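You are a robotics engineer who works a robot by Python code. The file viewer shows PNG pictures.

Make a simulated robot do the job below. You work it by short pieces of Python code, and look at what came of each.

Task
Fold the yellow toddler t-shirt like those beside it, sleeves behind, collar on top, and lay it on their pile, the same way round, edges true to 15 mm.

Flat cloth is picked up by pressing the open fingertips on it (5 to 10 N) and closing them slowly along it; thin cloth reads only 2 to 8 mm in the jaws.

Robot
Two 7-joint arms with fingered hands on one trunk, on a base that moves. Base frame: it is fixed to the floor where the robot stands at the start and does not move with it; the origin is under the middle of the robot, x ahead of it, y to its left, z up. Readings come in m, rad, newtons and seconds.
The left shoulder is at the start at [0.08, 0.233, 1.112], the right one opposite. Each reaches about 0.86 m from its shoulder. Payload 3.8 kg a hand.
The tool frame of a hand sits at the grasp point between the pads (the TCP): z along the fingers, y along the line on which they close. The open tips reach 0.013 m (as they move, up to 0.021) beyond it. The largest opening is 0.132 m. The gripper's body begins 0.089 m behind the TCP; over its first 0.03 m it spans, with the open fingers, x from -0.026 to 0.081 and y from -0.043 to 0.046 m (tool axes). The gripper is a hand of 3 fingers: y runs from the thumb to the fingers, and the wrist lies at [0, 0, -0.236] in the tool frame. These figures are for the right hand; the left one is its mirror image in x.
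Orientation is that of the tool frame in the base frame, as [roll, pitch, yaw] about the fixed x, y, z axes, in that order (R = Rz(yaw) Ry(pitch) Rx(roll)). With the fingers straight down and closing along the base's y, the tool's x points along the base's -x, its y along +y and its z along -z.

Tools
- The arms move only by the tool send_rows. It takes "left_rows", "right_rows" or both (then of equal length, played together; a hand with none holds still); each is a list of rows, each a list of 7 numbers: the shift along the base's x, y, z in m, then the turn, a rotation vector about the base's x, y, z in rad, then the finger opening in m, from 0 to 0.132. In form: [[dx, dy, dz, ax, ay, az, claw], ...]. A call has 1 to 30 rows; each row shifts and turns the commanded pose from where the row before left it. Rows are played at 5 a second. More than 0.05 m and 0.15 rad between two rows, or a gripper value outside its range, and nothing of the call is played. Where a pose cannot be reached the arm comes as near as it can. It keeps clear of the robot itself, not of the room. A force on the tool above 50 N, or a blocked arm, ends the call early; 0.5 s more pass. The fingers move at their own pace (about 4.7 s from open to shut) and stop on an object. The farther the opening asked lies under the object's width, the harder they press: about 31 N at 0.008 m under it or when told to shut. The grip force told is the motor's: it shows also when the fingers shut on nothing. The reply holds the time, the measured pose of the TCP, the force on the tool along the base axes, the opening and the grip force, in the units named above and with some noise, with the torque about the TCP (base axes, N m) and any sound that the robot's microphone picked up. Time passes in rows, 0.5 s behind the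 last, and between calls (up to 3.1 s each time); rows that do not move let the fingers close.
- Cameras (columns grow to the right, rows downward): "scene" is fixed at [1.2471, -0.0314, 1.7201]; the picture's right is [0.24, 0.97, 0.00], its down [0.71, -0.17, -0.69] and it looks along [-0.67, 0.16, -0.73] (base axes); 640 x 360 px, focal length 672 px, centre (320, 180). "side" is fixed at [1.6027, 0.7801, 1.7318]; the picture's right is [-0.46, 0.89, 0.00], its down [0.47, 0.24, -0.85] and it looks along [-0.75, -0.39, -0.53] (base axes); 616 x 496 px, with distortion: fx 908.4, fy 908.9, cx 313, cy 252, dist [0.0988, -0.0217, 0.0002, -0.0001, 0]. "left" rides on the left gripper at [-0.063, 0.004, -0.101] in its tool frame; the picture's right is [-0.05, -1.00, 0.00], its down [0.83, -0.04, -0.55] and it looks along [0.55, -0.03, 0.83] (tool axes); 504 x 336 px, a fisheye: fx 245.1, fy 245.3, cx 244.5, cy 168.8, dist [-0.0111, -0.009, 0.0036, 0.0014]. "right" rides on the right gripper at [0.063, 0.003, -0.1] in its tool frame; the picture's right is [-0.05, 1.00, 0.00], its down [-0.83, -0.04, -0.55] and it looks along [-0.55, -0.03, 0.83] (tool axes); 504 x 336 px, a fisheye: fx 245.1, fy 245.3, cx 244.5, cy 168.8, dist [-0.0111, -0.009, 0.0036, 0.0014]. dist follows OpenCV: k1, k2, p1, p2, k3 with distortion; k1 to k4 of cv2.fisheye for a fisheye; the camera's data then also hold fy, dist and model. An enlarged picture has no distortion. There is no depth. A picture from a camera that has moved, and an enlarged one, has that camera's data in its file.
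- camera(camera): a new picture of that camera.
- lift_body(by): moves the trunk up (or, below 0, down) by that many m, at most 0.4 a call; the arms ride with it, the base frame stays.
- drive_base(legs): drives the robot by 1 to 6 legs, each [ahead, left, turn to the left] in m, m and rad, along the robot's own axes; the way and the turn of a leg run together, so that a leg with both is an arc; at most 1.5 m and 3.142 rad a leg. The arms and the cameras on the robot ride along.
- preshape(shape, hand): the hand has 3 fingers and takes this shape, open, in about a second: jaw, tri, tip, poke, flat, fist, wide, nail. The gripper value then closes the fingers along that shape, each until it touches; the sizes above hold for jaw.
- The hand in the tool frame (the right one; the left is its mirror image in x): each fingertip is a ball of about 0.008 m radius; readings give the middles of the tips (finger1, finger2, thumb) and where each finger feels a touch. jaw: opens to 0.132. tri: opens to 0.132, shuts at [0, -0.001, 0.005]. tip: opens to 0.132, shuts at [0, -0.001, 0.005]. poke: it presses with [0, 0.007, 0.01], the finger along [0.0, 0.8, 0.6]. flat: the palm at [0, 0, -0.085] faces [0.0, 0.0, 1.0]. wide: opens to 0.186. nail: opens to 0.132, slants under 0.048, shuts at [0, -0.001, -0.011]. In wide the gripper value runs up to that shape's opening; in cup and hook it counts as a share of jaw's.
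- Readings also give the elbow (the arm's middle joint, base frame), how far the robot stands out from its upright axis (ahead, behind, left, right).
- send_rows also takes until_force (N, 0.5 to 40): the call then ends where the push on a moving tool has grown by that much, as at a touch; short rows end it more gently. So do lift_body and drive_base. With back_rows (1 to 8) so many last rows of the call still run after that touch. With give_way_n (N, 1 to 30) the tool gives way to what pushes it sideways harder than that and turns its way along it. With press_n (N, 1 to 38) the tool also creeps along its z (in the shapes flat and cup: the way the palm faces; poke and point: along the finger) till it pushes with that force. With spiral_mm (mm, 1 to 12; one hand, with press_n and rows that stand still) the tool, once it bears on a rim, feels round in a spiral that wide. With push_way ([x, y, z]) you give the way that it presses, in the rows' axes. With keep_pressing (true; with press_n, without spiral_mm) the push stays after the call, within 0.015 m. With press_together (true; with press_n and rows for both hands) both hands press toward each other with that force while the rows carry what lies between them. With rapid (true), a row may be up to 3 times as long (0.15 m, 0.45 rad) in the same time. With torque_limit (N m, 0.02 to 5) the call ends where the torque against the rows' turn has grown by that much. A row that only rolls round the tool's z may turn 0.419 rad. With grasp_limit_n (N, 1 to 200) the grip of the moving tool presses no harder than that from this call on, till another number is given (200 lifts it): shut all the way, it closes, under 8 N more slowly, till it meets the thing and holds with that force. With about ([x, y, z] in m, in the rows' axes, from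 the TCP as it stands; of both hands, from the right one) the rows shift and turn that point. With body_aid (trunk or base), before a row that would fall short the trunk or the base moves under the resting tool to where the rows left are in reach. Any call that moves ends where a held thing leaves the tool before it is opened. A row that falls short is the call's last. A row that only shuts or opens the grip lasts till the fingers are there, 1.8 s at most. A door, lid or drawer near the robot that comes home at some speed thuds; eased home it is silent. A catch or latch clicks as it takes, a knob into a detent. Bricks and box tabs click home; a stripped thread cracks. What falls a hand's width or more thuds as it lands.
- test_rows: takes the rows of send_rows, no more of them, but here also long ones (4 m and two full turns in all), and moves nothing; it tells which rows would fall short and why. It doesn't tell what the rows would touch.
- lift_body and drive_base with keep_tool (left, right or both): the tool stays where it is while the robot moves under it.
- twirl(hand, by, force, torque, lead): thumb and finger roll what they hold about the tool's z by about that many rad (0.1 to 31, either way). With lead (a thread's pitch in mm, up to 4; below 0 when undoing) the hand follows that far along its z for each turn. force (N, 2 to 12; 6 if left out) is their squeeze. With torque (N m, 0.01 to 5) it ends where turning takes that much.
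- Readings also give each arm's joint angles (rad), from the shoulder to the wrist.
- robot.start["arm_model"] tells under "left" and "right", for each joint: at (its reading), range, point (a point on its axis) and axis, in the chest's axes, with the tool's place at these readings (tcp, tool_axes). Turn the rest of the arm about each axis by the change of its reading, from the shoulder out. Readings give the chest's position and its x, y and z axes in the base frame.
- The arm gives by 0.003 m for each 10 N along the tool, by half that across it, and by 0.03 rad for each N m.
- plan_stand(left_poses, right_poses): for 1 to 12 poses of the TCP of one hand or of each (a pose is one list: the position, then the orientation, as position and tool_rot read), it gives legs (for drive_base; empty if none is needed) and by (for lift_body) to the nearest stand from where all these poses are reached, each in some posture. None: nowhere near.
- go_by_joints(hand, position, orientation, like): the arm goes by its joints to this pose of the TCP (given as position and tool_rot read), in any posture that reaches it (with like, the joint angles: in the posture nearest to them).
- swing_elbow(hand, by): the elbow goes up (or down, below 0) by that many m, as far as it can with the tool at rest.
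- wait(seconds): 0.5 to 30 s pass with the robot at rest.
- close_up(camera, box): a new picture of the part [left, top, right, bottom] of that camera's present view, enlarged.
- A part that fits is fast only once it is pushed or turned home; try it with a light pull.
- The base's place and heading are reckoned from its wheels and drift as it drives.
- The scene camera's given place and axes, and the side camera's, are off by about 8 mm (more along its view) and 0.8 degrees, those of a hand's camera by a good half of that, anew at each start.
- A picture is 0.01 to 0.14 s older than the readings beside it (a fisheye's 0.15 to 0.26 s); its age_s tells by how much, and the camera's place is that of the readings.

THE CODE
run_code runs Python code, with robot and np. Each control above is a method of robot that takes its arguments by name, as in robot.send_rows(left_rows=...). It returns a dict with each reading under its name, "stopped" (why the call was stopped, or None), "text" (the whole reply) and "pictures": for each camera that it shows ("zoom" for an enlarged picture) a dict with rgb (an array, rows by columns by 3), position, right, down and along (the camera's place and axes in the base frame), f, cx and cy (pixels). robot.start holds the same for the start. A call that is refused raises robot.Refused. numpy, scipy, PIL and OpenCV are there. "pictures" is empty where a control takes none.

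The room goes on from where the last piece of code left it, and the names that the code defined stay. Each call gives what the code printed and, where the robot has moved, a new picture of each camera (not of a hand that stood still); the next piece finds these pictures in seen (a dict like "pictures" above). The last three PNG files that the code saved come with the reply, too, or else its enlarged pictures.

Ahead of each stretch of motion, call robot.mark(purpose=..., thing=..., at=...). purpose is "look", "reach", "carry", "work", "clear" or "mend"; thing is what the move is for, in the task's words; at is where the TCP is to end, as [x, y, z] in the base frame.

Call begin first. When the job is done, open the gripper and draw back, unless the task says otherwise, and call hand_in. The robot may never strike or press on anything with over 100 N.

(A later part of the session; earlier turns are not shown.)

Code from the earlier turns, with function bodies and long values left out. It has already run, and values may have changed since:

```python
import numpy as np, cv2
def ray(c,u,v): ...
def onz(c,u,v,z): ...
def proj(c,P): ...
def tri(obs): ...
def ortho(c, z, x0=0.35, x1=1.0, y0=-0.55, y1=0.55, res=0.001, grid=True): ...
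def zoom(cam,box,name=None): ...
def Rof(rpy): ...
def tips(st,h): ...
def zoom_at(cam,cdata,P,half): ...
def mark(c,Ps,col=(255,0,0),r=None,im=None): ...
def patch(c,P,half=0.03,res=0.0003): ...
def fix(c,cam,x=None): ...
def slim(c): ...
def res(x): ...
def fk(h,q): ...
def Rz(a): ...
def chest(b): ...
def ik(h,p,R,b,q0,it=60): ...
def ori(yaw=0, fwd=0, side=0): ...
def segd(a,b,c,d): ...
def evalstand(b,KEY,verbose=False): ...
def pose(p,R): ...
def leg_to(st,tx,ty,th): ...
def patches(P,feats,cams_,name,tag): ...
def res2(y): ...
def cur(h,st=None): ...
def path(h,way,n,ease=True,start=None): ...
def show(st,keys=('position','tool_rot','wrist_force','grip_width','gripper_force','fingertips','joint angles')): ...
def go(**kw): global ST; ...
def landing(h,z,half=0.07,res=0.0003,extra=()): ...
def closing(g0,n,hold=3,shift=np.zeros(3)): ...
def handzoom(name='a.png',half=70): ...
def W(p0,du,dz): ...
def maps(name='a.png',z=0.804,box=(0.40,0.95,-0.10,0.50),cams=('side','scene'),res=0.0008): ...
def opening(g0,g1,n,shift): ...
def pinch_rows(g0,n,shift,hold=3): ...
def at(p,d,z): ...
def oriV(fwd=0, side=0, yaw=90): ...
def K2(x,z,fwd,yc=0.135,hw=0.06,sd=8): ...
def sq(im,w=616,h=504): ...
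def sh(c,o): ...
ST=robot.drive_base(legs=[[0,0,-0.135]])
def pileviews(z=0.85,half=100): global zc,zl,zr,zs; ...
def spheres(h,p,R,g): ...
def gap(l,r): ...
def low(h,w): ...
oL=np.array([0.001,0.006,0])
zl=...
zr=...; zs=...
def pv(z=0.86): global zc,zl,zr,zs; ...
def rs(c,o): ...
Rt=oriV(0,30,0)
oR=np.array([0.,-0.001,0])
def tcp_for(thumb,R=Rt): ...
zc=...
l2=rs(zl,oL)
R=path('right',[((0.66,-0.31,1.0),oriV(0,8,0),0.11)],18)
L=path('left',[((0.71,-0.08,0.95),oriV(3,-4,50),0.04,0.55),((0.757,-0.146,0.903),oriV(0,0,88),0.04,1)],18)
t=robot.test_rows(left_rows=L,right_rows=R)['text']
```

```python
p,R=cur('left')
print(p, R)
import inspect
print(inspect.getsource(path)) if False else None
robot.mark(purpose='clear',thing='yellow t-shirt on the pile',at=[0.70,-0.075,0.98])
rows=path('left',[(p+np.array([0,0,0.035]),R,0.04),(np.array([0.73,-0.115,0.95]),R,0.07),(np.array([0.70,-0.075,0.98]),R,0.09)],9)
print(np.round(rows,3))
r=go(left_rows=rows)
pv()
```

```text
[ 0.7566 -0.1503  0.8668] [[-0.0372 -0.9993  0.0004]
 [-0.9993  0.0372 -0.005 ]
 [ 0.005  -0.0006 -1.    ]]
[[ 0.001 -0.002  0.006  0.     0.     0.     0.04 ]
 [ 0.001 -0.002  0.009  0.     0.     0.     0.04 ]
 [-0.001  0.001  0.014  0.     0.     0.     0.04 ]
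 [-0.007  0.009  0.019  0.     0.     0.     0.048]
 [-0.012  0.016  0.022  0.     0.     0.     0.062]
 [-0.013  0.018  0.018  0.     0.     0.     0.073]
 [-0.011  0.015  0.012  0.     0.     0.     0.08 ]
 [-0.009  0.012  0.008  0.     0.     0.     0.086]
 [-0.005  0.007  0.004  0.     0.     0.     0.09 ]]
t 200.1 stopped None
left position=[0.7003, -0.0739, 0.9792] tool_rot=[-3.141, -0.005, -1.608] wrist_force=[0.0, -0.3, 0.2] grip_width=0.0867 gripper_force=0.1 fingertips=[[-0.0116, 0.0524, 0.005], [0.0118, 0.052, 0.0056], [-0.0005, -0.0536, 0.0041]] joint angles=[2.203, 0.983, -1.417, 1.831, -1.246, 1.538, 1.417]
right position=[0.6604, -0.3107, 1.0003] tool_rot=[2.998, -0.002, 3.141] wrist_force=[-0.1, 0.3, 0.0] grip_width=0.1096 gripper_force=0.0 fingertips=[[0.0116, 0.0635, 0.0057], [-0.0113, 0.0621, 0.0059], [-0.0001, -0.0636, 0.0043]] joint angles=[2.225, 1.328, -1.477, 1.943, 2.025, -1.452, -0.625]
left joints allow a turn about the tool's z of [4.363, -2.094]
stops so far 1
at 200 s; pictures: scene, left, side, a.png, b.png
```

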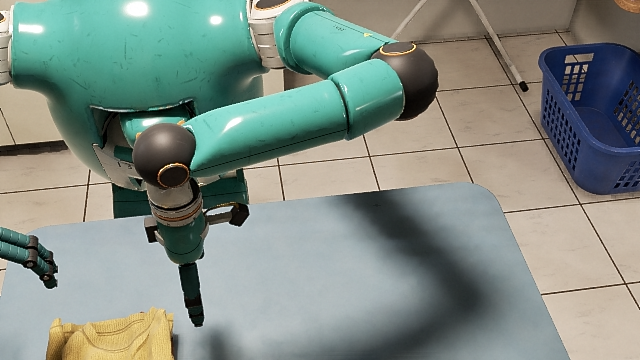

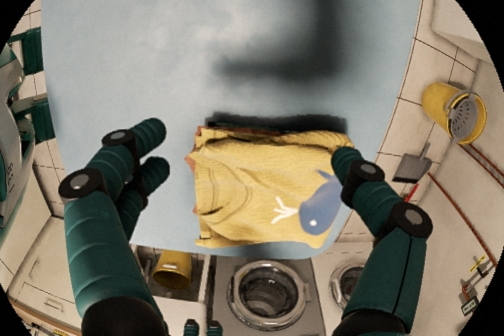

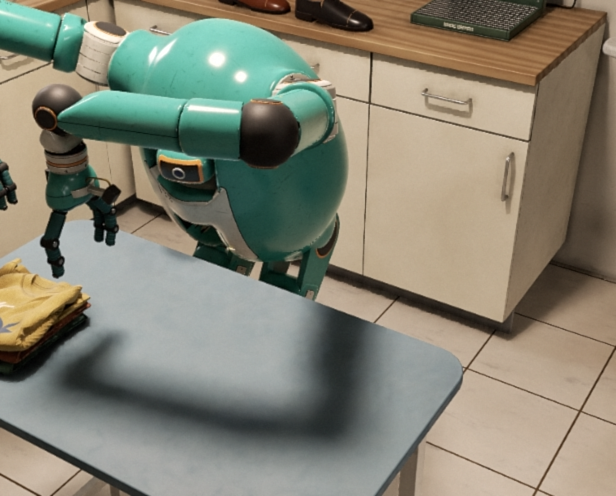

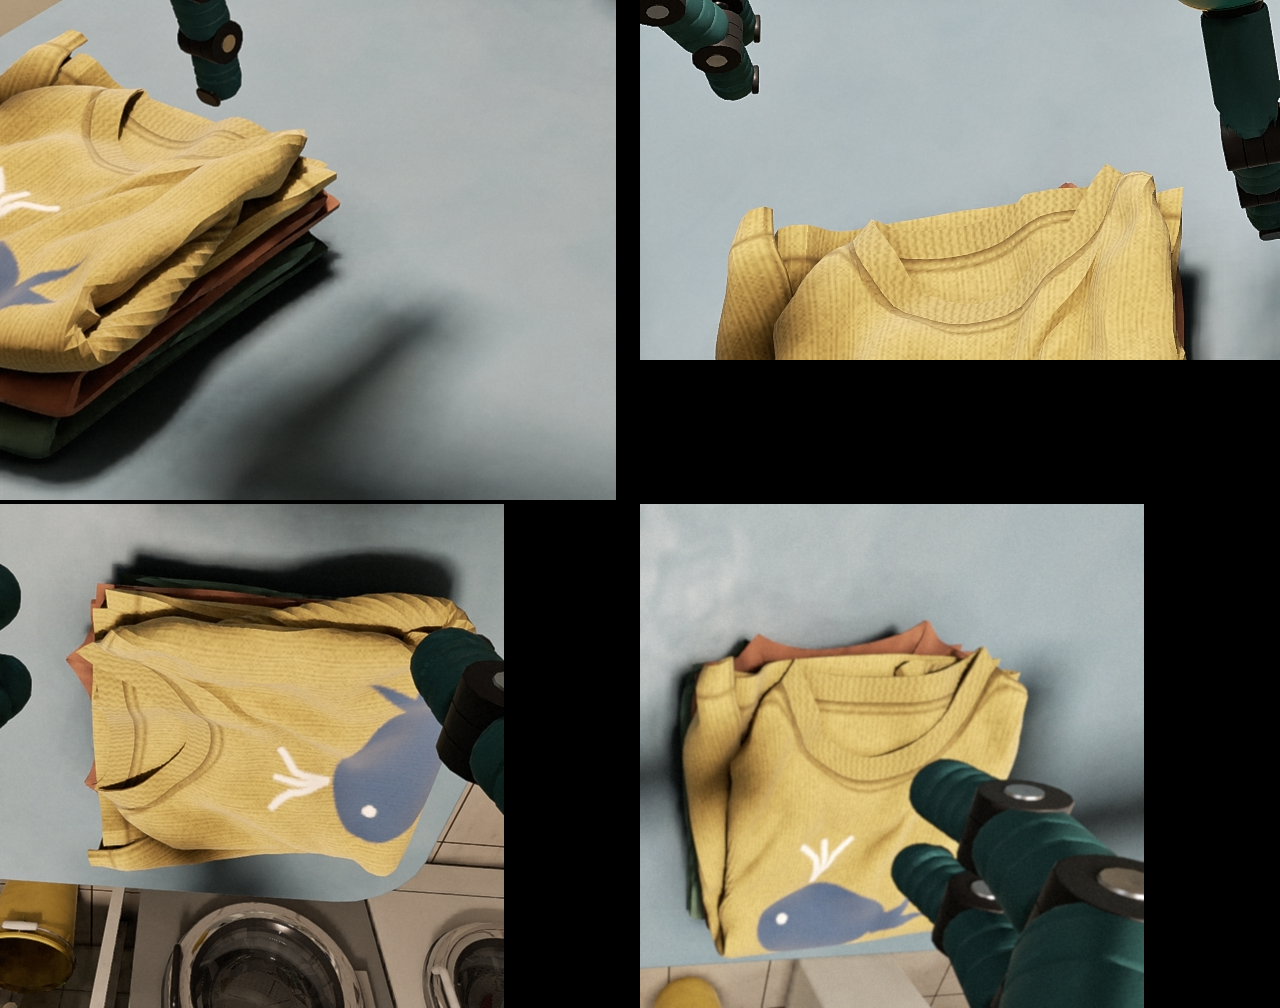

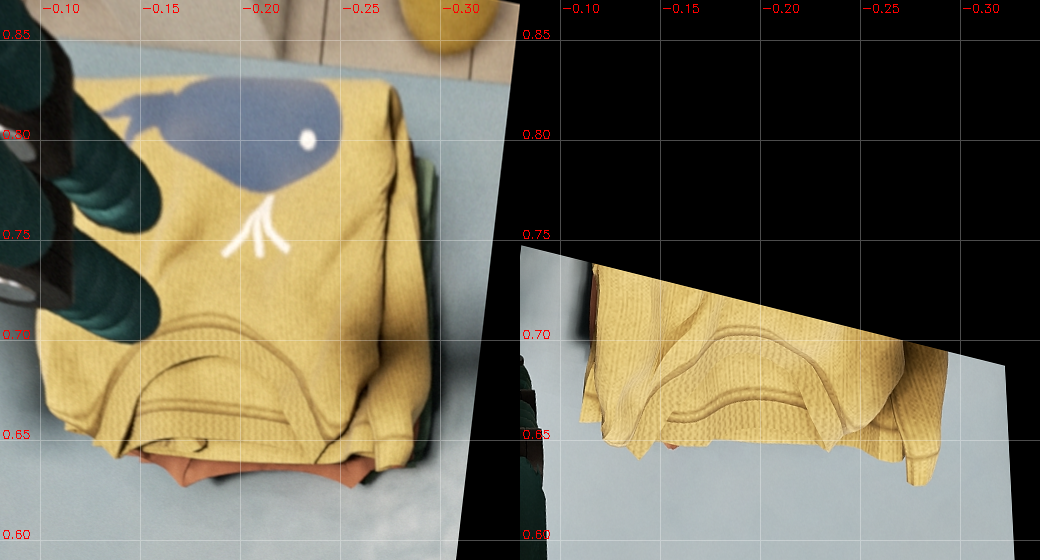

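```python
from PIL import Image
s1=fix(zoom('side',(0,280,105,385)),'side')
lc=fix(robot.camera(camera='left')['pictures']['left'],'left')
l1=fix(zoom('left',(175,95,275,195)),'left')
l2=fix(zoom('left',(270,95,370,195)),'left')
for n,c in (('a.png',s1),('b.png',l1),('c.png',l2)):
    im=Image.fromarray(c['rgb']); print(im.size)
    im.resize((im.size[0]*2,im.size[1]*2),Image.LANCZOS).save(n)
```

```text
(616, 500)
(504, 504)
(504, 504)
at 200 s; pictures: a.png, b.png, c.png
```

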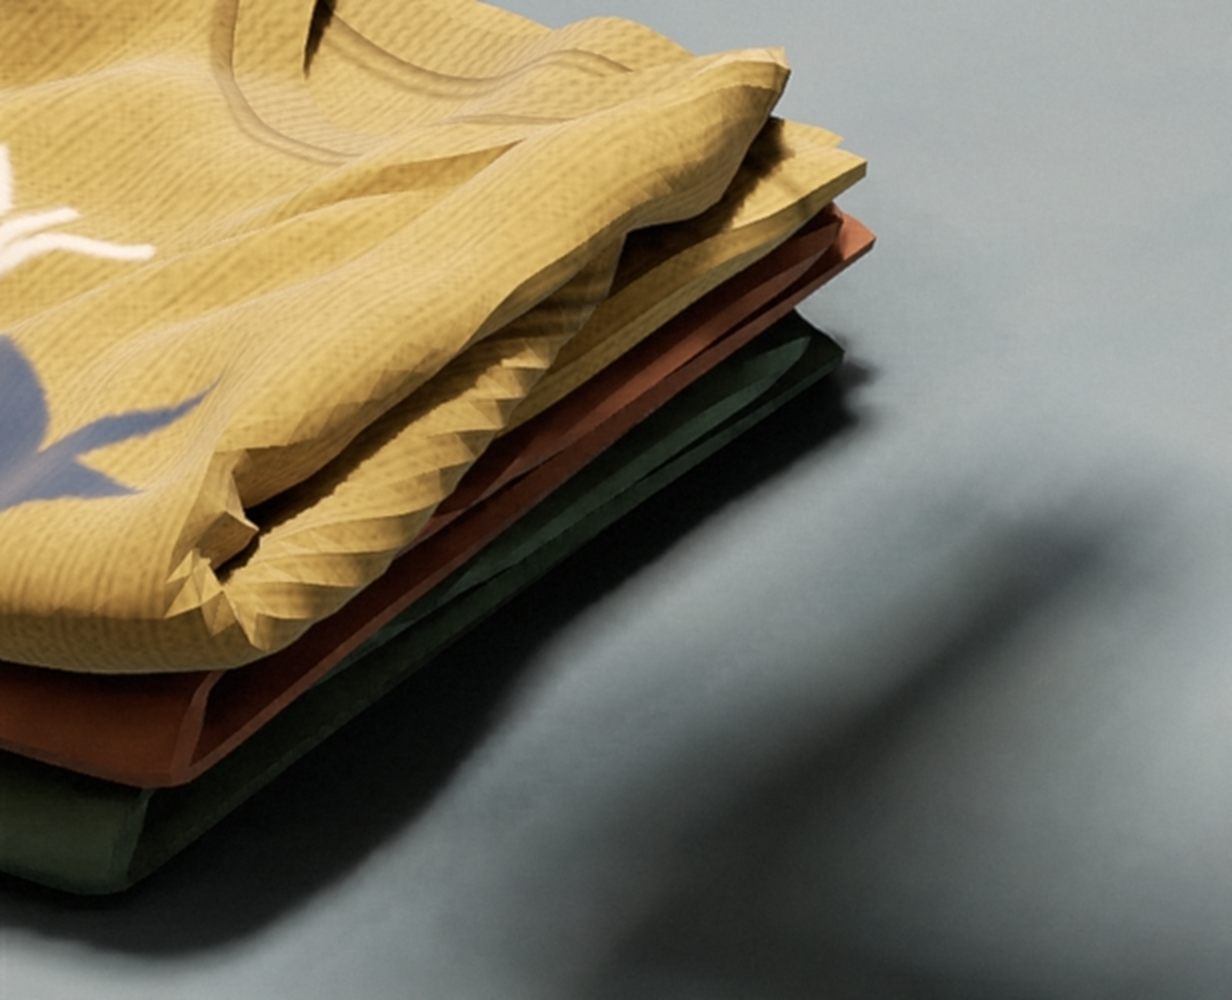

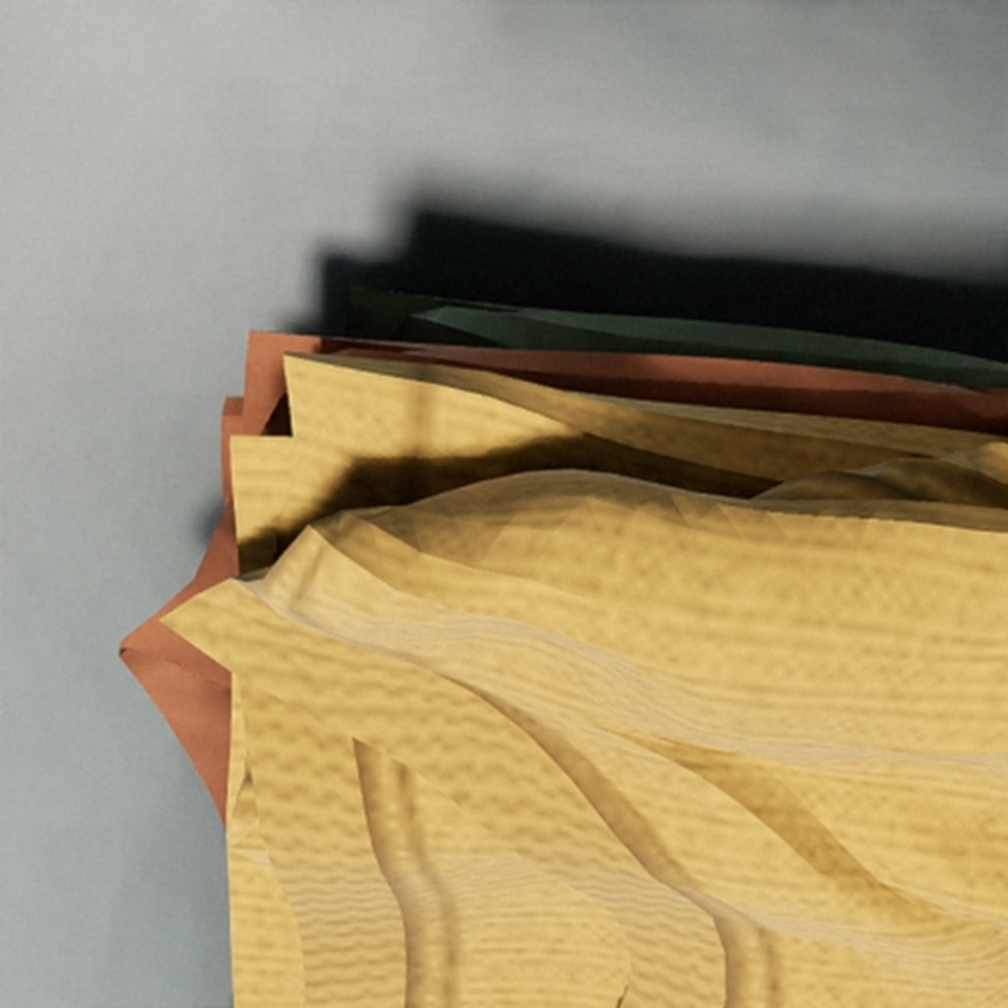

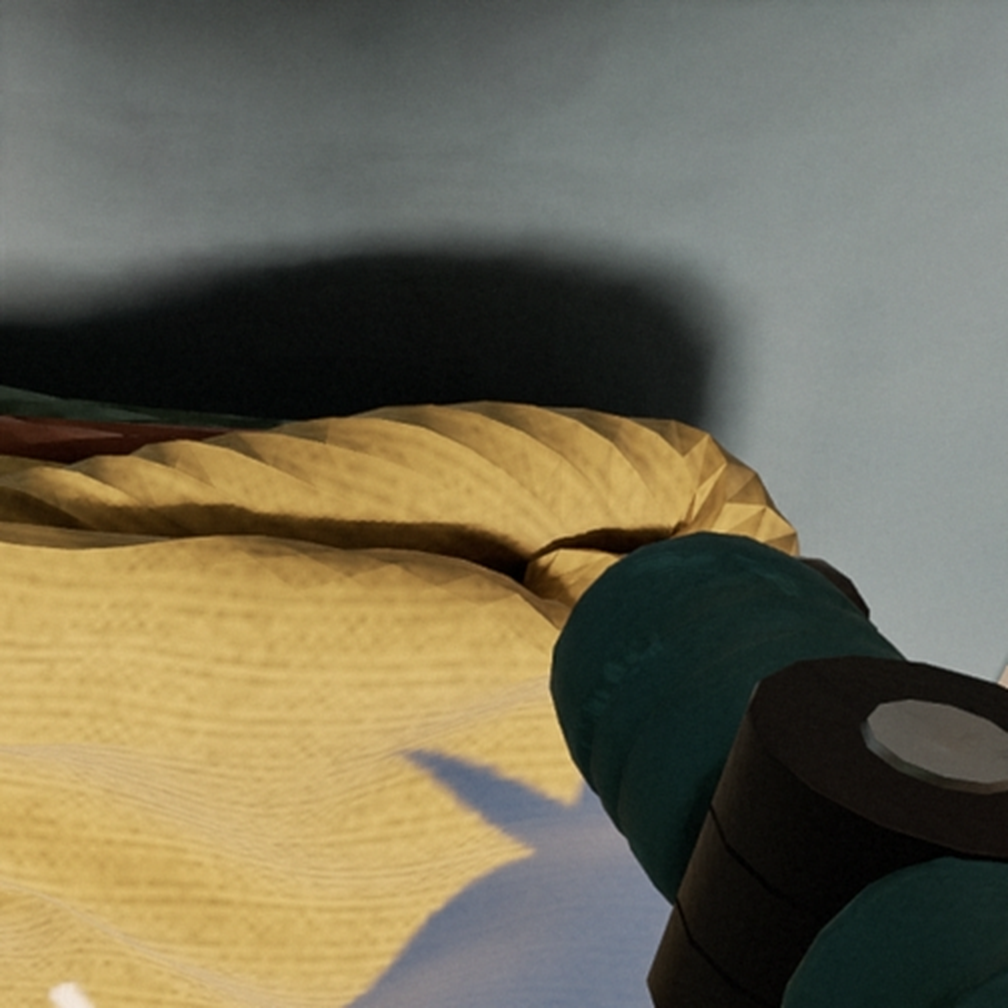

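```python
def T(a,b,ca=s1,cb=l1): 
    return tri([(ca,a[0]/2,a[1]/2),(cb,b[0]/2,b[1]/2)])
print('yel hem',T((866,162),(285,353)))
print('org hem',T((875,238),(250,332)))
print('grn',T((843,350),(352,290)))
print('tail',T((222,382),(400,751),cb=l2))
print('roll far',T((250,648),(710,435),cb=l2))
print('roll far2',T((222,590),(695,485),cb=l2))
print('shoulder',T((783,48),(312,527)))
for z in (0.84,0.85,0.86):
    print(z,'l2',[np.round(onz(l2,u/2,v/2,z),4) for u,v in ((230,432),(400,405),(490,402),(680,420),(710,435),(795,530))])
    print(z,'s1',[np.round(onz(s1,u/2,v/2,z),4) for u,v in ((480,460),(400,555),(330,610),(250,660))])
for z in (0.82,0.825,0.83):
    print(z,'orange edge s1',[np.round(onz(s1,u/2,v/2,z),4) for u,v in ((875,245),(600,455),(400,610),(185,785))])
    print(z,'orange edge l',np.round(onz(l1,250/2,332/2,z),4),np.round(onz(l1,1000/2,388/2,z),4),np.round(onz(l2,200/2,425/2,z),4))
for z in (0.803,):
    print(z,'green edge s1',[np.round(onz(s1,u/2,v/2,z),4) for u,v in ((843,360),(600,525),(400,680),(125,892))])
```

```text
yel hem (array([ 0.653 , -0.1146,  0.8508]), [0.0023, 0.0023])
org hem (array([ 0.6444, -0.1235,  0.8259]), [0.0024, 0.0024])
grn (array([ 0.6538, -0.1264,  0.8063]), [0.0024, 0.0024])
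tail (array([ 0.7739, -0.1492,  0.8728]), [0.0028, 0.0028])
roll far (array([ 0.8096, -0.1161,  0.8534]), [0.0028, 0.0028])
roll far2 (array([ 0.8068, -0.1209,  0.8608]), [0.0011, 0.0011])
shoulder (array([ 0.6595, -0.1222,  0.8767]), [0.0013, 0.0013])
0.84 l2 [array([ 0.7566, -0.1262,  0.84  ]), array([ 0.7776, -0.1221,  0.84  ]), array([ 0.7888, -0.1214,  0.84  ]), array([ 0.8135, -0.1235,  0.84  ]), array([ 0.8178, -0.1255,  0.84  ]), array([ 0.8327, -0.1389,  0.84  ])]
0.84 s1 [array([ 0.7407, -0.1261,  0.84  ]), array([ 0.7674, -0.1207,  0.84  ]), array([ 0.7842, -0.1211,  0.84  ]), array([ 0.8004, -0.1238,  0.84  ])]
0.85 l2 [array([ 0.7542, -0.1214,  0.85  ]), array([ 0.7742, -0.1174,  0.85  ]), array([ 0.785 , -0.1168,  0.85  ]), array([ 0.8086, -0.1187,  0.85  ]), array([ 0.8128, -0.1207,  0.85  ]), array([ 0.8271, -0.1336,  0.85  ])]
0.85 s1 [array([ 0.7504, -0.116 ,  0.85  ]), array([ 0.7767, -0.1106,  0.85  ]), array([ 0.7934, -0.111 ,  0.85  ]), array([ 0.8094, -0.1137,  0.85  ])]
0.86 l2 [array([ 0.7517, -0.1165,  0.86  ]), array([ 0.7709, -0.1127,  0.86  ]), array([ 0.7812, -0.1122,  0.86  ]), array([ 0.8038, -0.114 ,  0.86  ]), array([ 0.8078, -0.1159,  0.86  ]), array([ 0.8215, -0.1282,  0.86  ])]
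0.86 s1 [array([ 0.7601, -0.1059,  0.86  ]), array([ 0.7861, -0.1005,  0.86  ]), array([ 0.8026, -0.1009,  0.86  ]), array([ 0.8184, -0.1036,  0.86  ])]
0.82 orange edge s1 [array([ 0.6393, -0.1254,  0.82  ]), array([ 0.7109, -0.1287,  0.82  ]), array([ 0.7604, -0.1306,  0.82  ]), array([ 0.8128, -0.131 ,  0.82  ])]
0.82 orange edge l [ 0.6443 -0.1285  0.82  ] [ 0.7358 -0.1342  0.82  ] [ 0.7573 -0.1349  0.82  ]
0.825 orange edge s1 [array([ 0.6446, -0.1204,  0.825 ]), array([ 0.7158, -0.1238,  0.825 ]), array([ 0.7651, -0.1256,  0.825 ]), array([ 0.8171, -0.126 ,  0.825 ])]
0.825 orange edge l [ 0.6453 -0.1262  0.825 ] [ 0.735  -0.1318  0.825 ] [ 0.7562 -0.1325  0.825 ]
0.83 orange edge s1 [array([ 0.6499, -0.1155,  0.83  ]), array([ 0.7207, -0.1188,  0.83  ]), array([ 0.7697, -0.1207,  0.83  ]), array([ 0.8215, -0.1211,  0.83  ])]
0.83 orange edge l [ 0.6463 -0.1239  0.83  ] [ 0.7343 -0.1294  0.83  ] [ 0.755  -0.1301  0.83  ]
0.803 green edge s1 [array([ 0.6523, -0.1251,  0.803 ]), array([ 0.7102, -0.1324,  0.803 ]), array([ 0.7598, -0.1346,  0.803 ]), array([ 0.8239, -0.1376,  0.803 ])]
at 200 s; pictures: none, as the robot has not moved
```

```python
rc=fix(robot.camera(camera='right')['pictures']['right'],'right')
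Image.fromarray(rc['rgb']).resize((1008,672),Image.LANCZOS).save('a.png')
r1=fix(zoom_at('right',rc,np.array([0.79,-0.27,0.85]),42),'right')
r2=fix(zoom_at('right',rc,np.array([0.68,-0.27,0.85]),55),'right')
for n,c in (('b.png',r1),('c.png',r2)):
    im=Image.fromarray(c['rgb']); print(im.size, np.round(c['position'],4))
    im.resize((im.size[0]*2,im.size[1]*2),Image.LANCZOS).save(n)
print(oL,oR)
```

```text
(504, 504) [ 0.6019 -0.3228  1.1024]
(504, 504) [ 0.6019 -0.3228  1.1024]
[0.001 0.006 0.   ] [ 0.    -0.001  0.   ]
at 200 s; pictures: a.png, b.png, c.png
```

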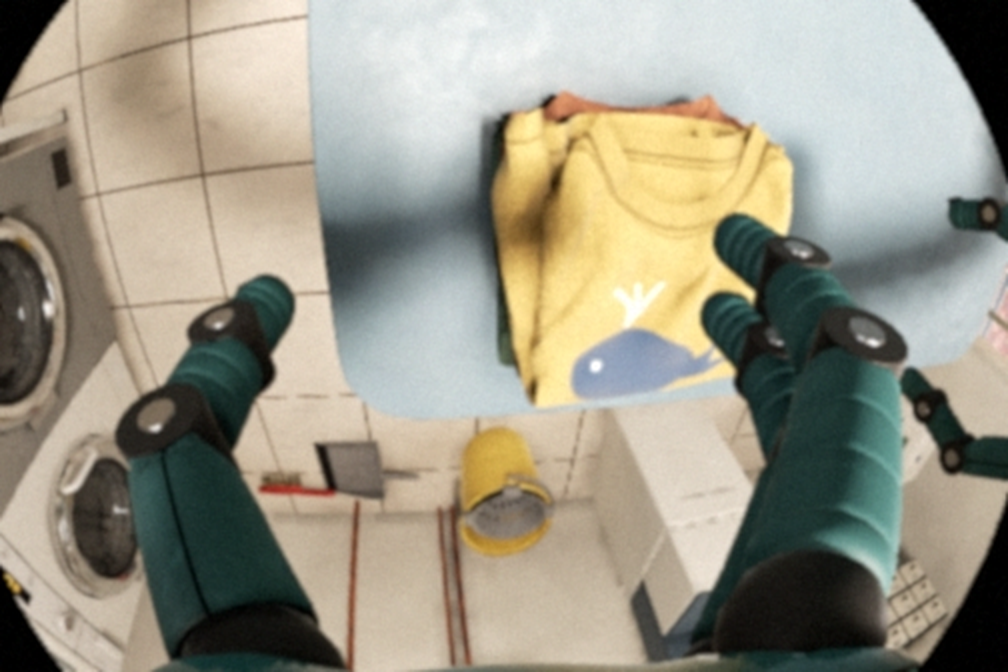

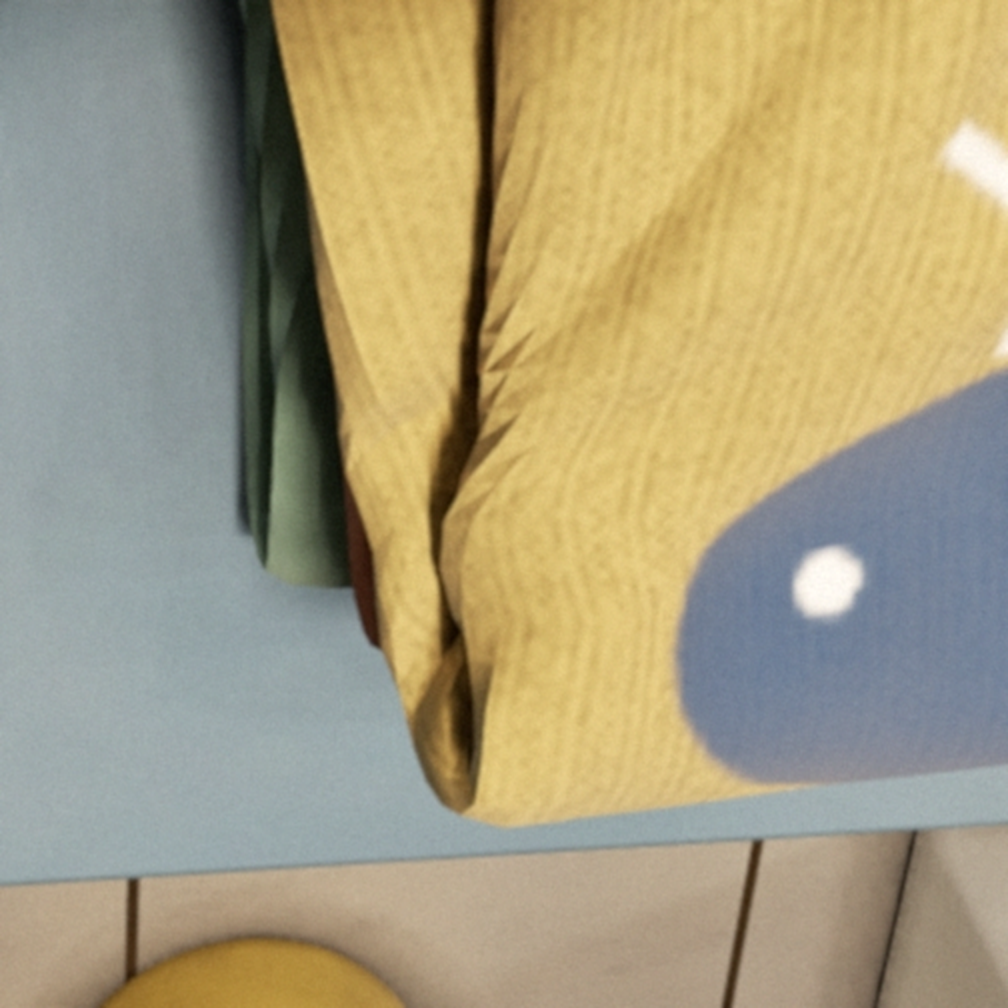

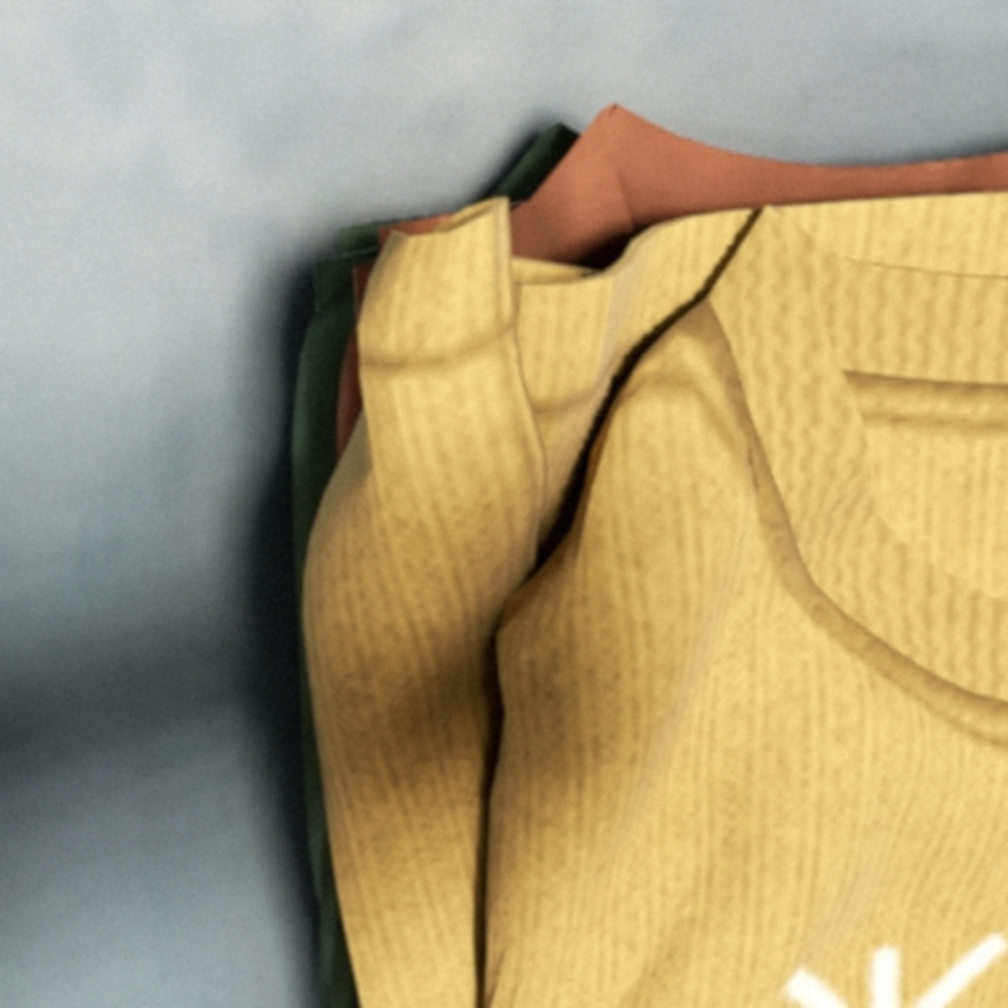

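```python
def O(c,pts,z): return [np.round(onz(c,u/2,v/2,z)[:2]+oR[:2],4).tolist() for u,v in pts]
print('green',O(r1,[(245,100),(245,400),(265,570)],0.807),O(r2,[(315,262),(295,440),(305,750)],0.807))
print('orange',O(r1,[(348,500),(370,640)],0.828),O(r2,[(358,268),(338,440),(615,105),(380,232)],0.828))
for z in (0.845,0.855):
    print(z,'yellow',O(r1,[(275,10),(310,230),(345,460),(385,650),(415,750),(470,812),(520,825),(1000,768)],z))
    print(z,'yellow near',O(r2,[(395,235),(360,330),(305,580),(320,780),(355,1000),(505,198),(765,207),(1000,192)],z))
print('top layer right',O(r1,[(495,10),(480,370),(440,530),(490,680),(480,800)],0.865),O(r2,[(700,305),(600,420),(500,610),(490,850)],0.868))
```

```text
green [[0.7591, -0.2909], [0.8015, -0.2933], [0.8287, -0.2922]] [[0.6478, -0.285], [0.672, -0.2895], [0.7211, -0.2911]]
orange [[0.8037, -0.2839], [0.8257, -0.2819]] [[0.6458, -0.282], [0.6676, -0.2859], [0.6293, -0.2473], [0.6416, -0.2789]]
0.845 yellow [[0.7291, -0.2915], [0.7553, -0.2891], [0.7856, -0.2865], [0.8136, -0.2828], [0.8297, -0.2795], [0.841, -0.2729], [0.8443, -0.2666], [0.8459, -0.205]]
0.845 yellow near [[0.6397, -0.2798], [0.6503, -0.2847], [0.6814, -0.2938], [0.7106, -0.2934], [0.7477, -0.29], [0.6367, -0.2658], [0.6405, -0.2322], [0.6413, -0.2011]]
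0.855 yellow [[0.7242, -0.2927], [0.7493, -0.2904], [0.7785, -0.2879], [0.8054, -0.2843], [0.8209, -0.2813], [0.8317, -0.2749], [0.8349, -0.2689], [0.8364, -0.2096]]
0.855 yellow near [[0.6382, -0.2815], [0.6484, -0.2862], [0.6783, -0.2949], [0.7064, -0.2946], [0.7421, -0.2913], [0.6353, -0.268], [0.639, -0.2357], [0.6398, -0.2059]]
top layer right [[0.7219, -0.2732], [0.7623, -0.275], [0.7819, -0.2796], [0.8034, -0.2744], [0.8208, -0.2757]] [[0.6469, -0.2475], [0.6588, -0.2593], [0.6808, -0.2717], [0.7139, -0.2733]]
at 200 s; pictures: none, as the robot has not moved
```

```python
L1=rs(l1,oL); L2=rs(l2,oL)
print(np.round(L1['position'],4),np.round(l1['position'],4))
print('yel hem',T((866,162),(285,353),cb=L1))
print('org hem',T((875,238),(250,332),cb=L1))
print('org top',T((838,215),(322,350),cb=L1))
print('grn',T((843,350),(352,290),cb=L1))
print('roll far',T((250,648),(710,435),cb=L2))
print('shoulder',T((783,48),(312,527),cb=L1))
for z in (0.86,0.865,0.87,0.875):
    print(z,'top layer L',[np.round(onz(c,u/2,v/2,z)[:2],4).tolist() for c,u,v in ((L1,560,470),(L1,800,503),(L2,240,537),(L2,450,558))],'side',[np.round(onz(s1,u/2,v/2,z)[:2],4).tolist() for u,v in ((700,205),(600,245),(450,360),(300,465))])
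for z in (0.845,0.85,0.855):
    print(z,'roll L',[np.round(onz(L2,u/2,v/2,z)[:2],4).tolist() for u,v in ((100,458),(230,432),(400,405),(490,402),(680,420))],'side',[np.round(onz(s1,u/2,v/2,z)[:2],4).tolist() for u,v in ((480,460),(400,555),(330,610),(250,660))])
Rp=ori(81.5,0,0)
print(np.round(Rp,3))
th=np.array([-0.0005,-0.0615,0.004]); f2=np.array([0.0118,0.060,0.0056])
P1=np.array([0.787,-0.117,0.853])-oL-Rp@th
print(P1, P1+Rp@f2+oL)
P0=P1+np.array([0,0.026,0])
rows=path('left',[(np.array([P0[0]-0.005,P0[1]+0.004,0.91]),Rp,0.1025),(P0,Rp,0.1025)],10)
print(robot.test_rows(left_rows=rows+[[0,-0.026,0,0,0,0,0.1025]])['text'])
```

```text
[ 0.6978 -0.0031  1.0821] [ 0.6968 -0.0091  1.0821]
yel hem (array([ 0.6555, -0.1095,  0.8535]), [0.0001, 0.0001])
org hem (array([ 0.647 , -0.1183,  0.8288]), [0.0002, 0.0002])
org top (array([ 0.6576, -0.1151,  0.8415]), [0.0005, 0.0005])
grn (array([ 0.6562, -0.1213,  0.8091]), [0.0002, 0.0002])
roll far (array([ 0.8112, -0.1118,  0.8547]), [0.0005, 0.0005])
shoulder (array([ 0.6616, -0.1174,  0.8787]), [0.0009, 0.0009])
0.86 top layer L [[0.6848, -0.1195], [0.7106, -0.123], [0.7559, -0.1244], [0.7817, -0.1268]] side [[0.6858, -0.1203], [0.7029, -0.128], [0.7405, -0.1289], [0.7746, -0.1316]]
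0.865 top layer L [[0.6851, -0.1169], [0.7103, -0.1203], [0.7546, -0.1217], [0.7798, -0.124]] side [[0.691, -0.1152], [0.7081, -0.1228], [0.7455, -0.1237], [0.7794, -0.1264]]
0.87 top layer L [[0.6854, -0.1143], [0.71, -0.1176], [0.7532, -0.1189], [0.778, -0.1212]] side [[0.6963, -0.11], [0.7132, -0.1176], [0.7504, -0.1185], [0.7841, -0.1212]]
0.875 top layer L [[0.6857, -0.1116], [0.7097, -0.1149], [0.7519, -0.1162], [0.7761, -0.1184]] side [[0.7016, -0.1049], [0.7184, -0.1125], [0.7554, -0.1133], [0.7889, -0.116]]
0.845 roll L [[0.7406, -0.1217], [0.7564, -0.1178], [0.7769, -0.1137], [0.7879, -0.1131], [0.8121, -0.1151]] side [[0.7456, -0.1211], [0.772, -0.1156], [0.7888, -0.116], [0.8049, -0.1188]]
0.85 roll L [[0.7397, -0.1192], [0.7552, -0.1154], [0.7752, -0.1114], [0.786, -0.1108], [0.8096, -0.1127]] side [[0.7504, -0.116], [0.7767, -0.1106], [0.7934, -0.111], [0.8094, -0.1137]]
0.855 roll L [[0.7388, -0.1167], [0.7539, -0.1129], [0.7736, -0.1091], [0.7841, -0.1085], [0.8072, -0.1104]] side [[0.7553, -0.111], [0.7814, -0.1056], [0.798, -0.106], [0.8139, -0.1087]]
[[-0.148 -0.989  0.   ]
 [-0.989  0.148  0.   ]
 [ 0.     0.    -1.   ]]
[ 0.7251 -0.1144  0.857 ] [ 0.665  -0.1112  0.8514]
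every row is in reach
left fingertips at the last pose, as now bent (base frame): [[0.675, -0.095, 0.852], [0.671, -0.119, 0.851], [0.779, -0.123, 0.853]]
at 200 s; pictures: scene, side
```

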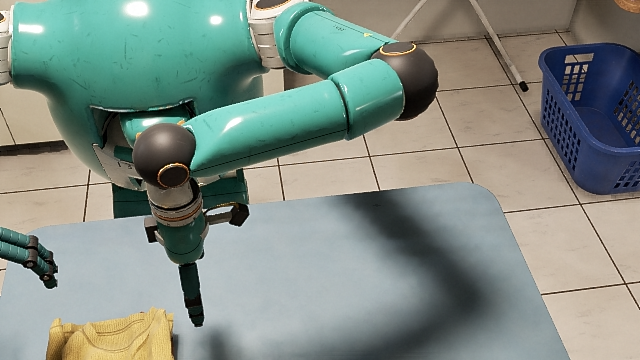

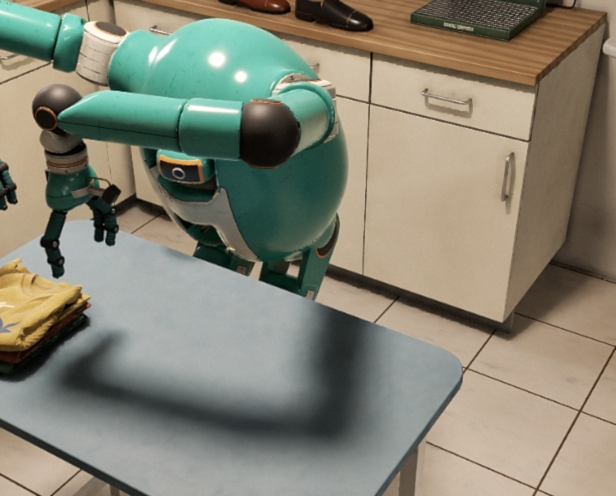

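```python
Rp=ori(79.5,0,0)
P1=np.array([0.787,-0.117,0.8535])-oL-Rp@th
print(P1, P1+Rp@f2+oL)
P0=P1+np.array([0,0.024,0])
robot.mark(purpose='mend',thing='left edge of the yellow t-shirt',at=P1.round(3).tolist())
rows=path('left',[(np.array([P0[0]-0.004,P0[1]+0.006,0.905]),Rp,0.1025),(P0,Rp,0.1025)],10)
r=go(left_rows=rows)
print(np.round(np.array(tips(ST,'left'))+oL,4))
s2=fix(zoom('side',(0,270,120,385)),'side')
Image.fromarray(s2['rgb']).resize((1232,1000),Image.LANCZOS).save('a.png')
l3=fix(zoom('left',(150,90,380,270)),'left')
im=Image.fromarray(l3['rgb']); im.resize((im.size[0]*2,im.size[1]*2),Image.LANCZOS).save('b.png')
```

```text
[ 0.7254 -0.1123  0.8575] [ 0.6653 -0.107   0.8519]
t 202.3 stopped None
left position=[0.7248, -0.089, 0.8569] tool_rot=[3.136, -0.002, -1.751] wrist_force=[-0.3, -0.3, 0.3] grip_width=0.1012 gripper_force=0.1 fingertips=[[-0.0125, 0.0595, 0.0047], [0.0123, 0.0576, 0.0065], [0.0001, -0.0595, 0.0057]] joint angles=[2.005, 0.862, -1.522, 1.751, -1.452, 1.365, 1.255]
right position=[0.6605, -0.3107, 1.0003] tool_rot=[3.0, -0.002, 3.141] wrist_force=[0.0, 0.1, 0.0] grip_width=0.1096 gripper_force=0.0 fingertips=[[0.0116, 0.0635, 0.0057], [-0.0113, 0.0621, 0.0059], [-0.0001, -0.0636, 0.0043]] joint angles=[2.222, 1.326, -1.48, 1.943, 2.023, -1.447, -0.627]
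left joints allow a turn about the tool's z of [4.189, -1.745]
stops so far 1
[[ 0.6695 -0.06    0.8525]
 [ 0.6669 -0.0848  0.8507]
 [ 0.7843 -0.0938  0.8509]]
at 202 s; pictures: scene, left, side, a.png, b.png
```

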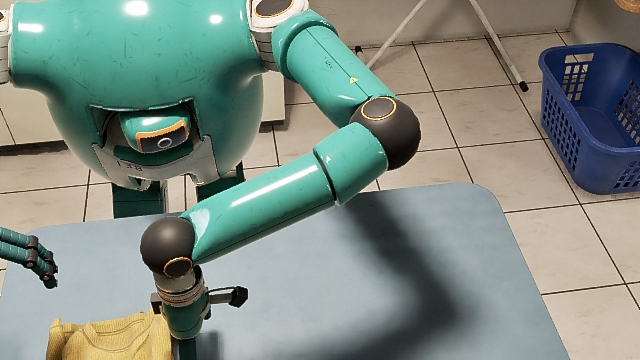

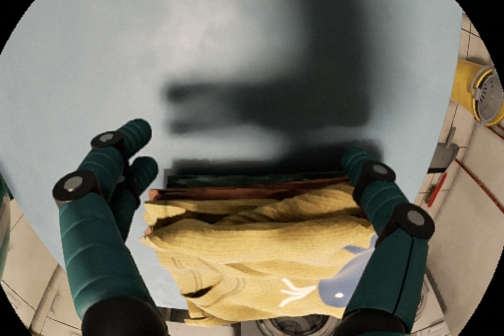

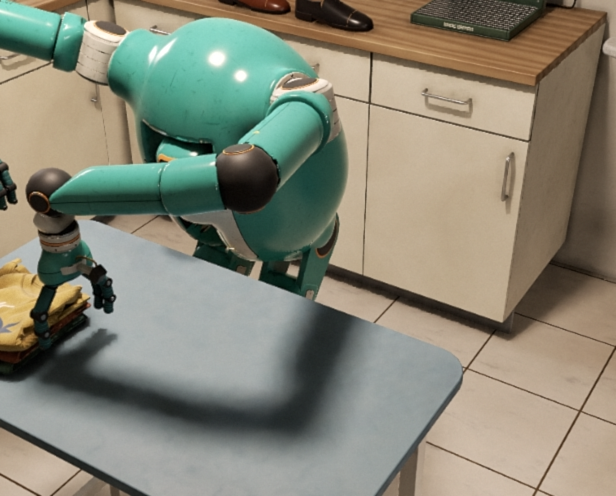

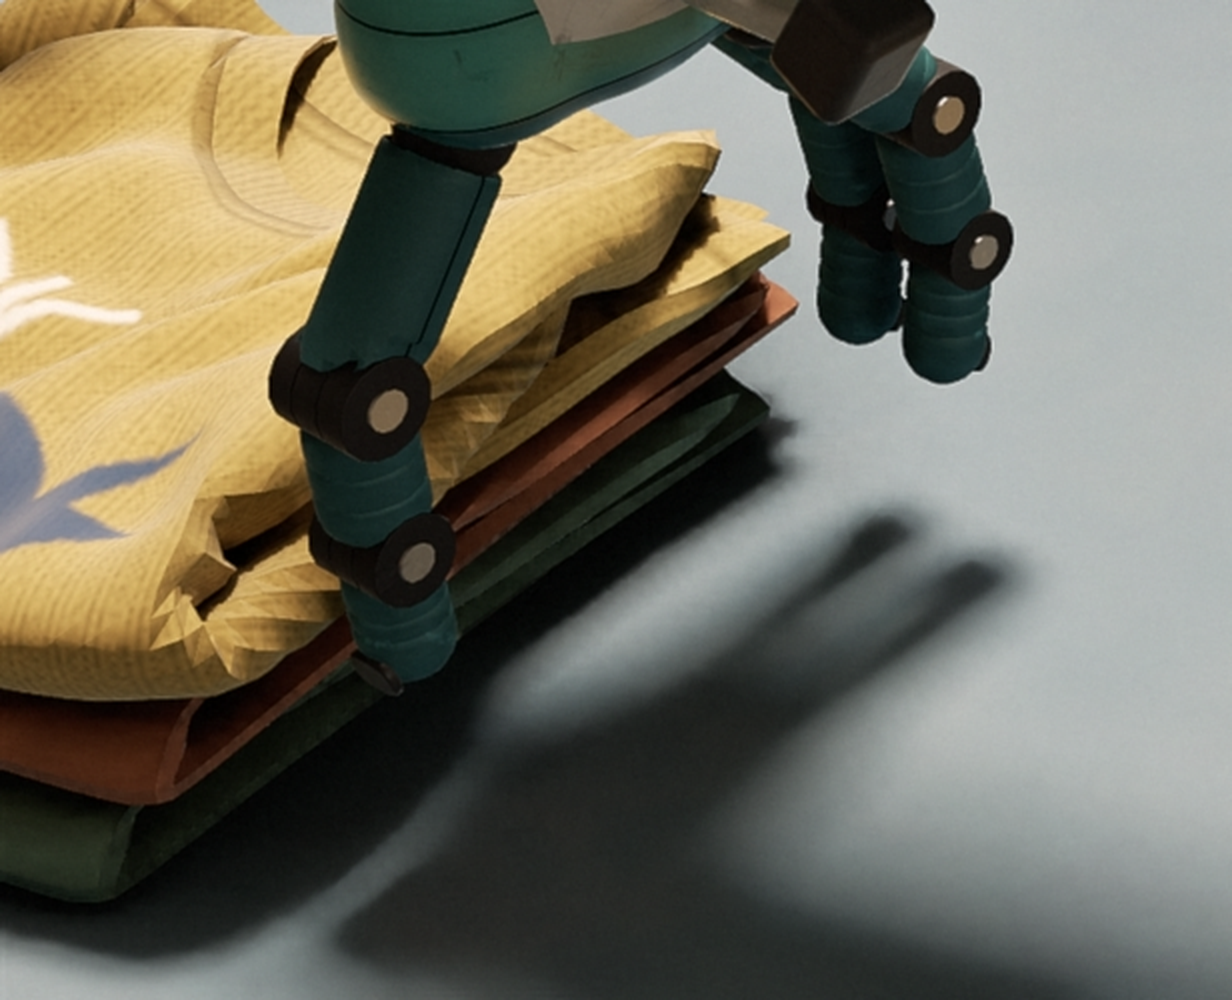

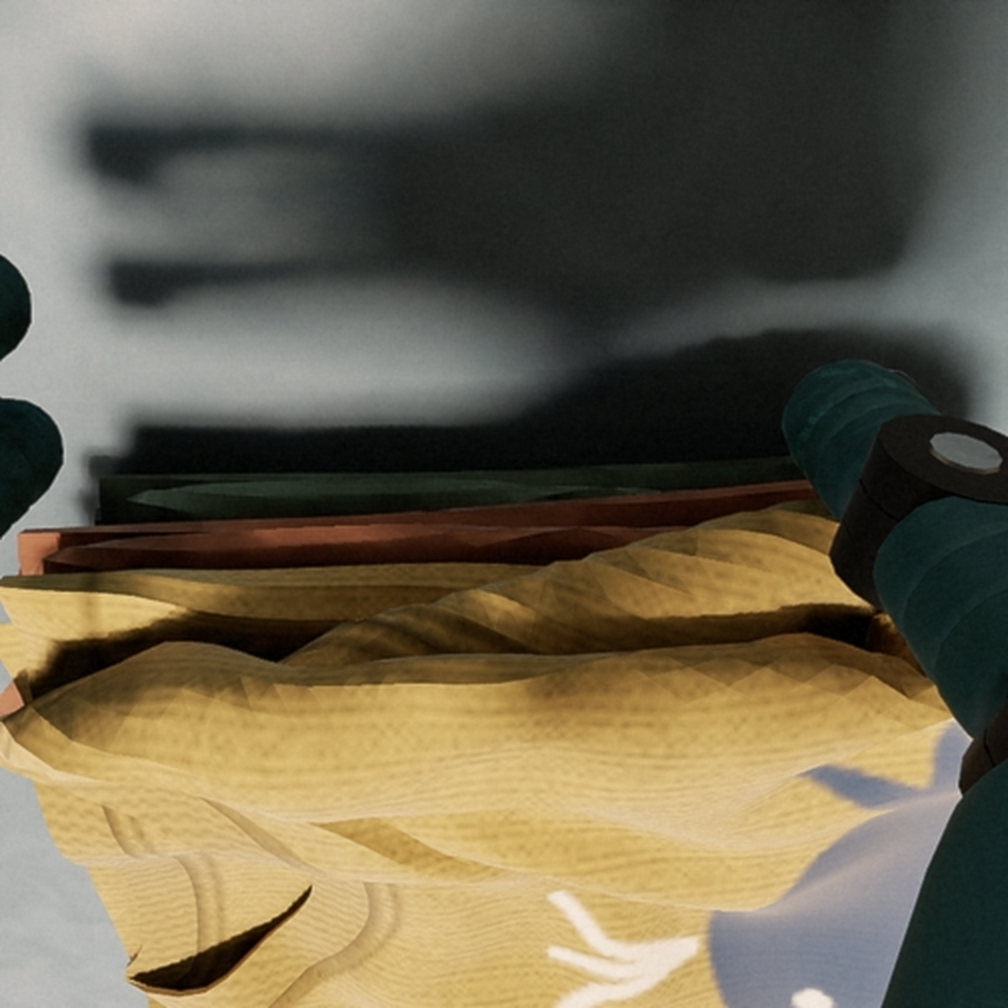

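```python
rows=[[0.001,-0.005,0.001,0,0,0,0.1025],[0.001,-0.005,0.001,0,0,0,0.1025],[0,-0.004,0,0,0,0,0.1025],[0,-0.004,0,0,0,0,0.1025],[0,-0.003,0,0,0,0,0.1025],[0,-0.002,0,0,0,0,0.1025]]
r=go(left_rows=rows)
print(np.round(np.array(tips(ST,'left'))+oL,4))
s3=fix(zoom('side',(0,270,120,385)),'side')
Image.fromarray(s3['rgb']).resize((1232,1000),Image.LANCZOS).save('a.png')
l3=fix(zoom('left',(150,90,380,270)),'left')
im=Image.fromarray(l3['rgb']); im.resize((im.size[0]*2,im.size[1]*2),Image.LANCZOS).save('b.png')
r3=fix(zoom_at('right',rc,np.array([0.79,-0.27,0.85]),42),'right')
im=Image.fromarray(r3['rgb']); im.resize((im.size[0]*2,im.size[1]*2),Image.LANCZOS).save('c.png')
```

```text
t 203.8 stopped None
left position=[0.7272, -0.1112, 0.8599] tool_rot=[3.138, -0.003, -1.751] wrist_force=[-0.3, -0.1, 0.3] grip_width=0.1012 gripper_force=0.1 fingertips=[[-0.0125, 0.0595, 0.0047], [0.0123, 0.0576, 0.0065], [0.0001, -0.0595, 0.0057]] joint angles=[2.018, 0.798, -1.513, 1.688, -1.445, 1.377, 1.262]
right position=[0.6604, -0.3107, 1.0003] tool_rot=[3.0, -0.002, 3.141] wrist_force=[0.1, 0.2, 0.1] grip_width=0.1096 gripper_force=0.0 fingertips=[[0.0116, 0.0635, 0.0057], [-0.0113, 0.0621, 0.0059], [-0.0001, -0.0636, 0.0043]] joint angles=[2.22, 1.326, -1.48, 1.943, 2.023, -1.447, -0.627]
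left joints allow a turn about the tool's z of [4.189, -1.745]
stops so far 1
[[ 0.6719 -0.0822  0.8554]
 [ 0.6693 -0.107   0.8536]
 [ 0.7867 -0.116   0.854 ]]
at 204 s; pictures: scene, left, side, a.png, b.png, c.png
```

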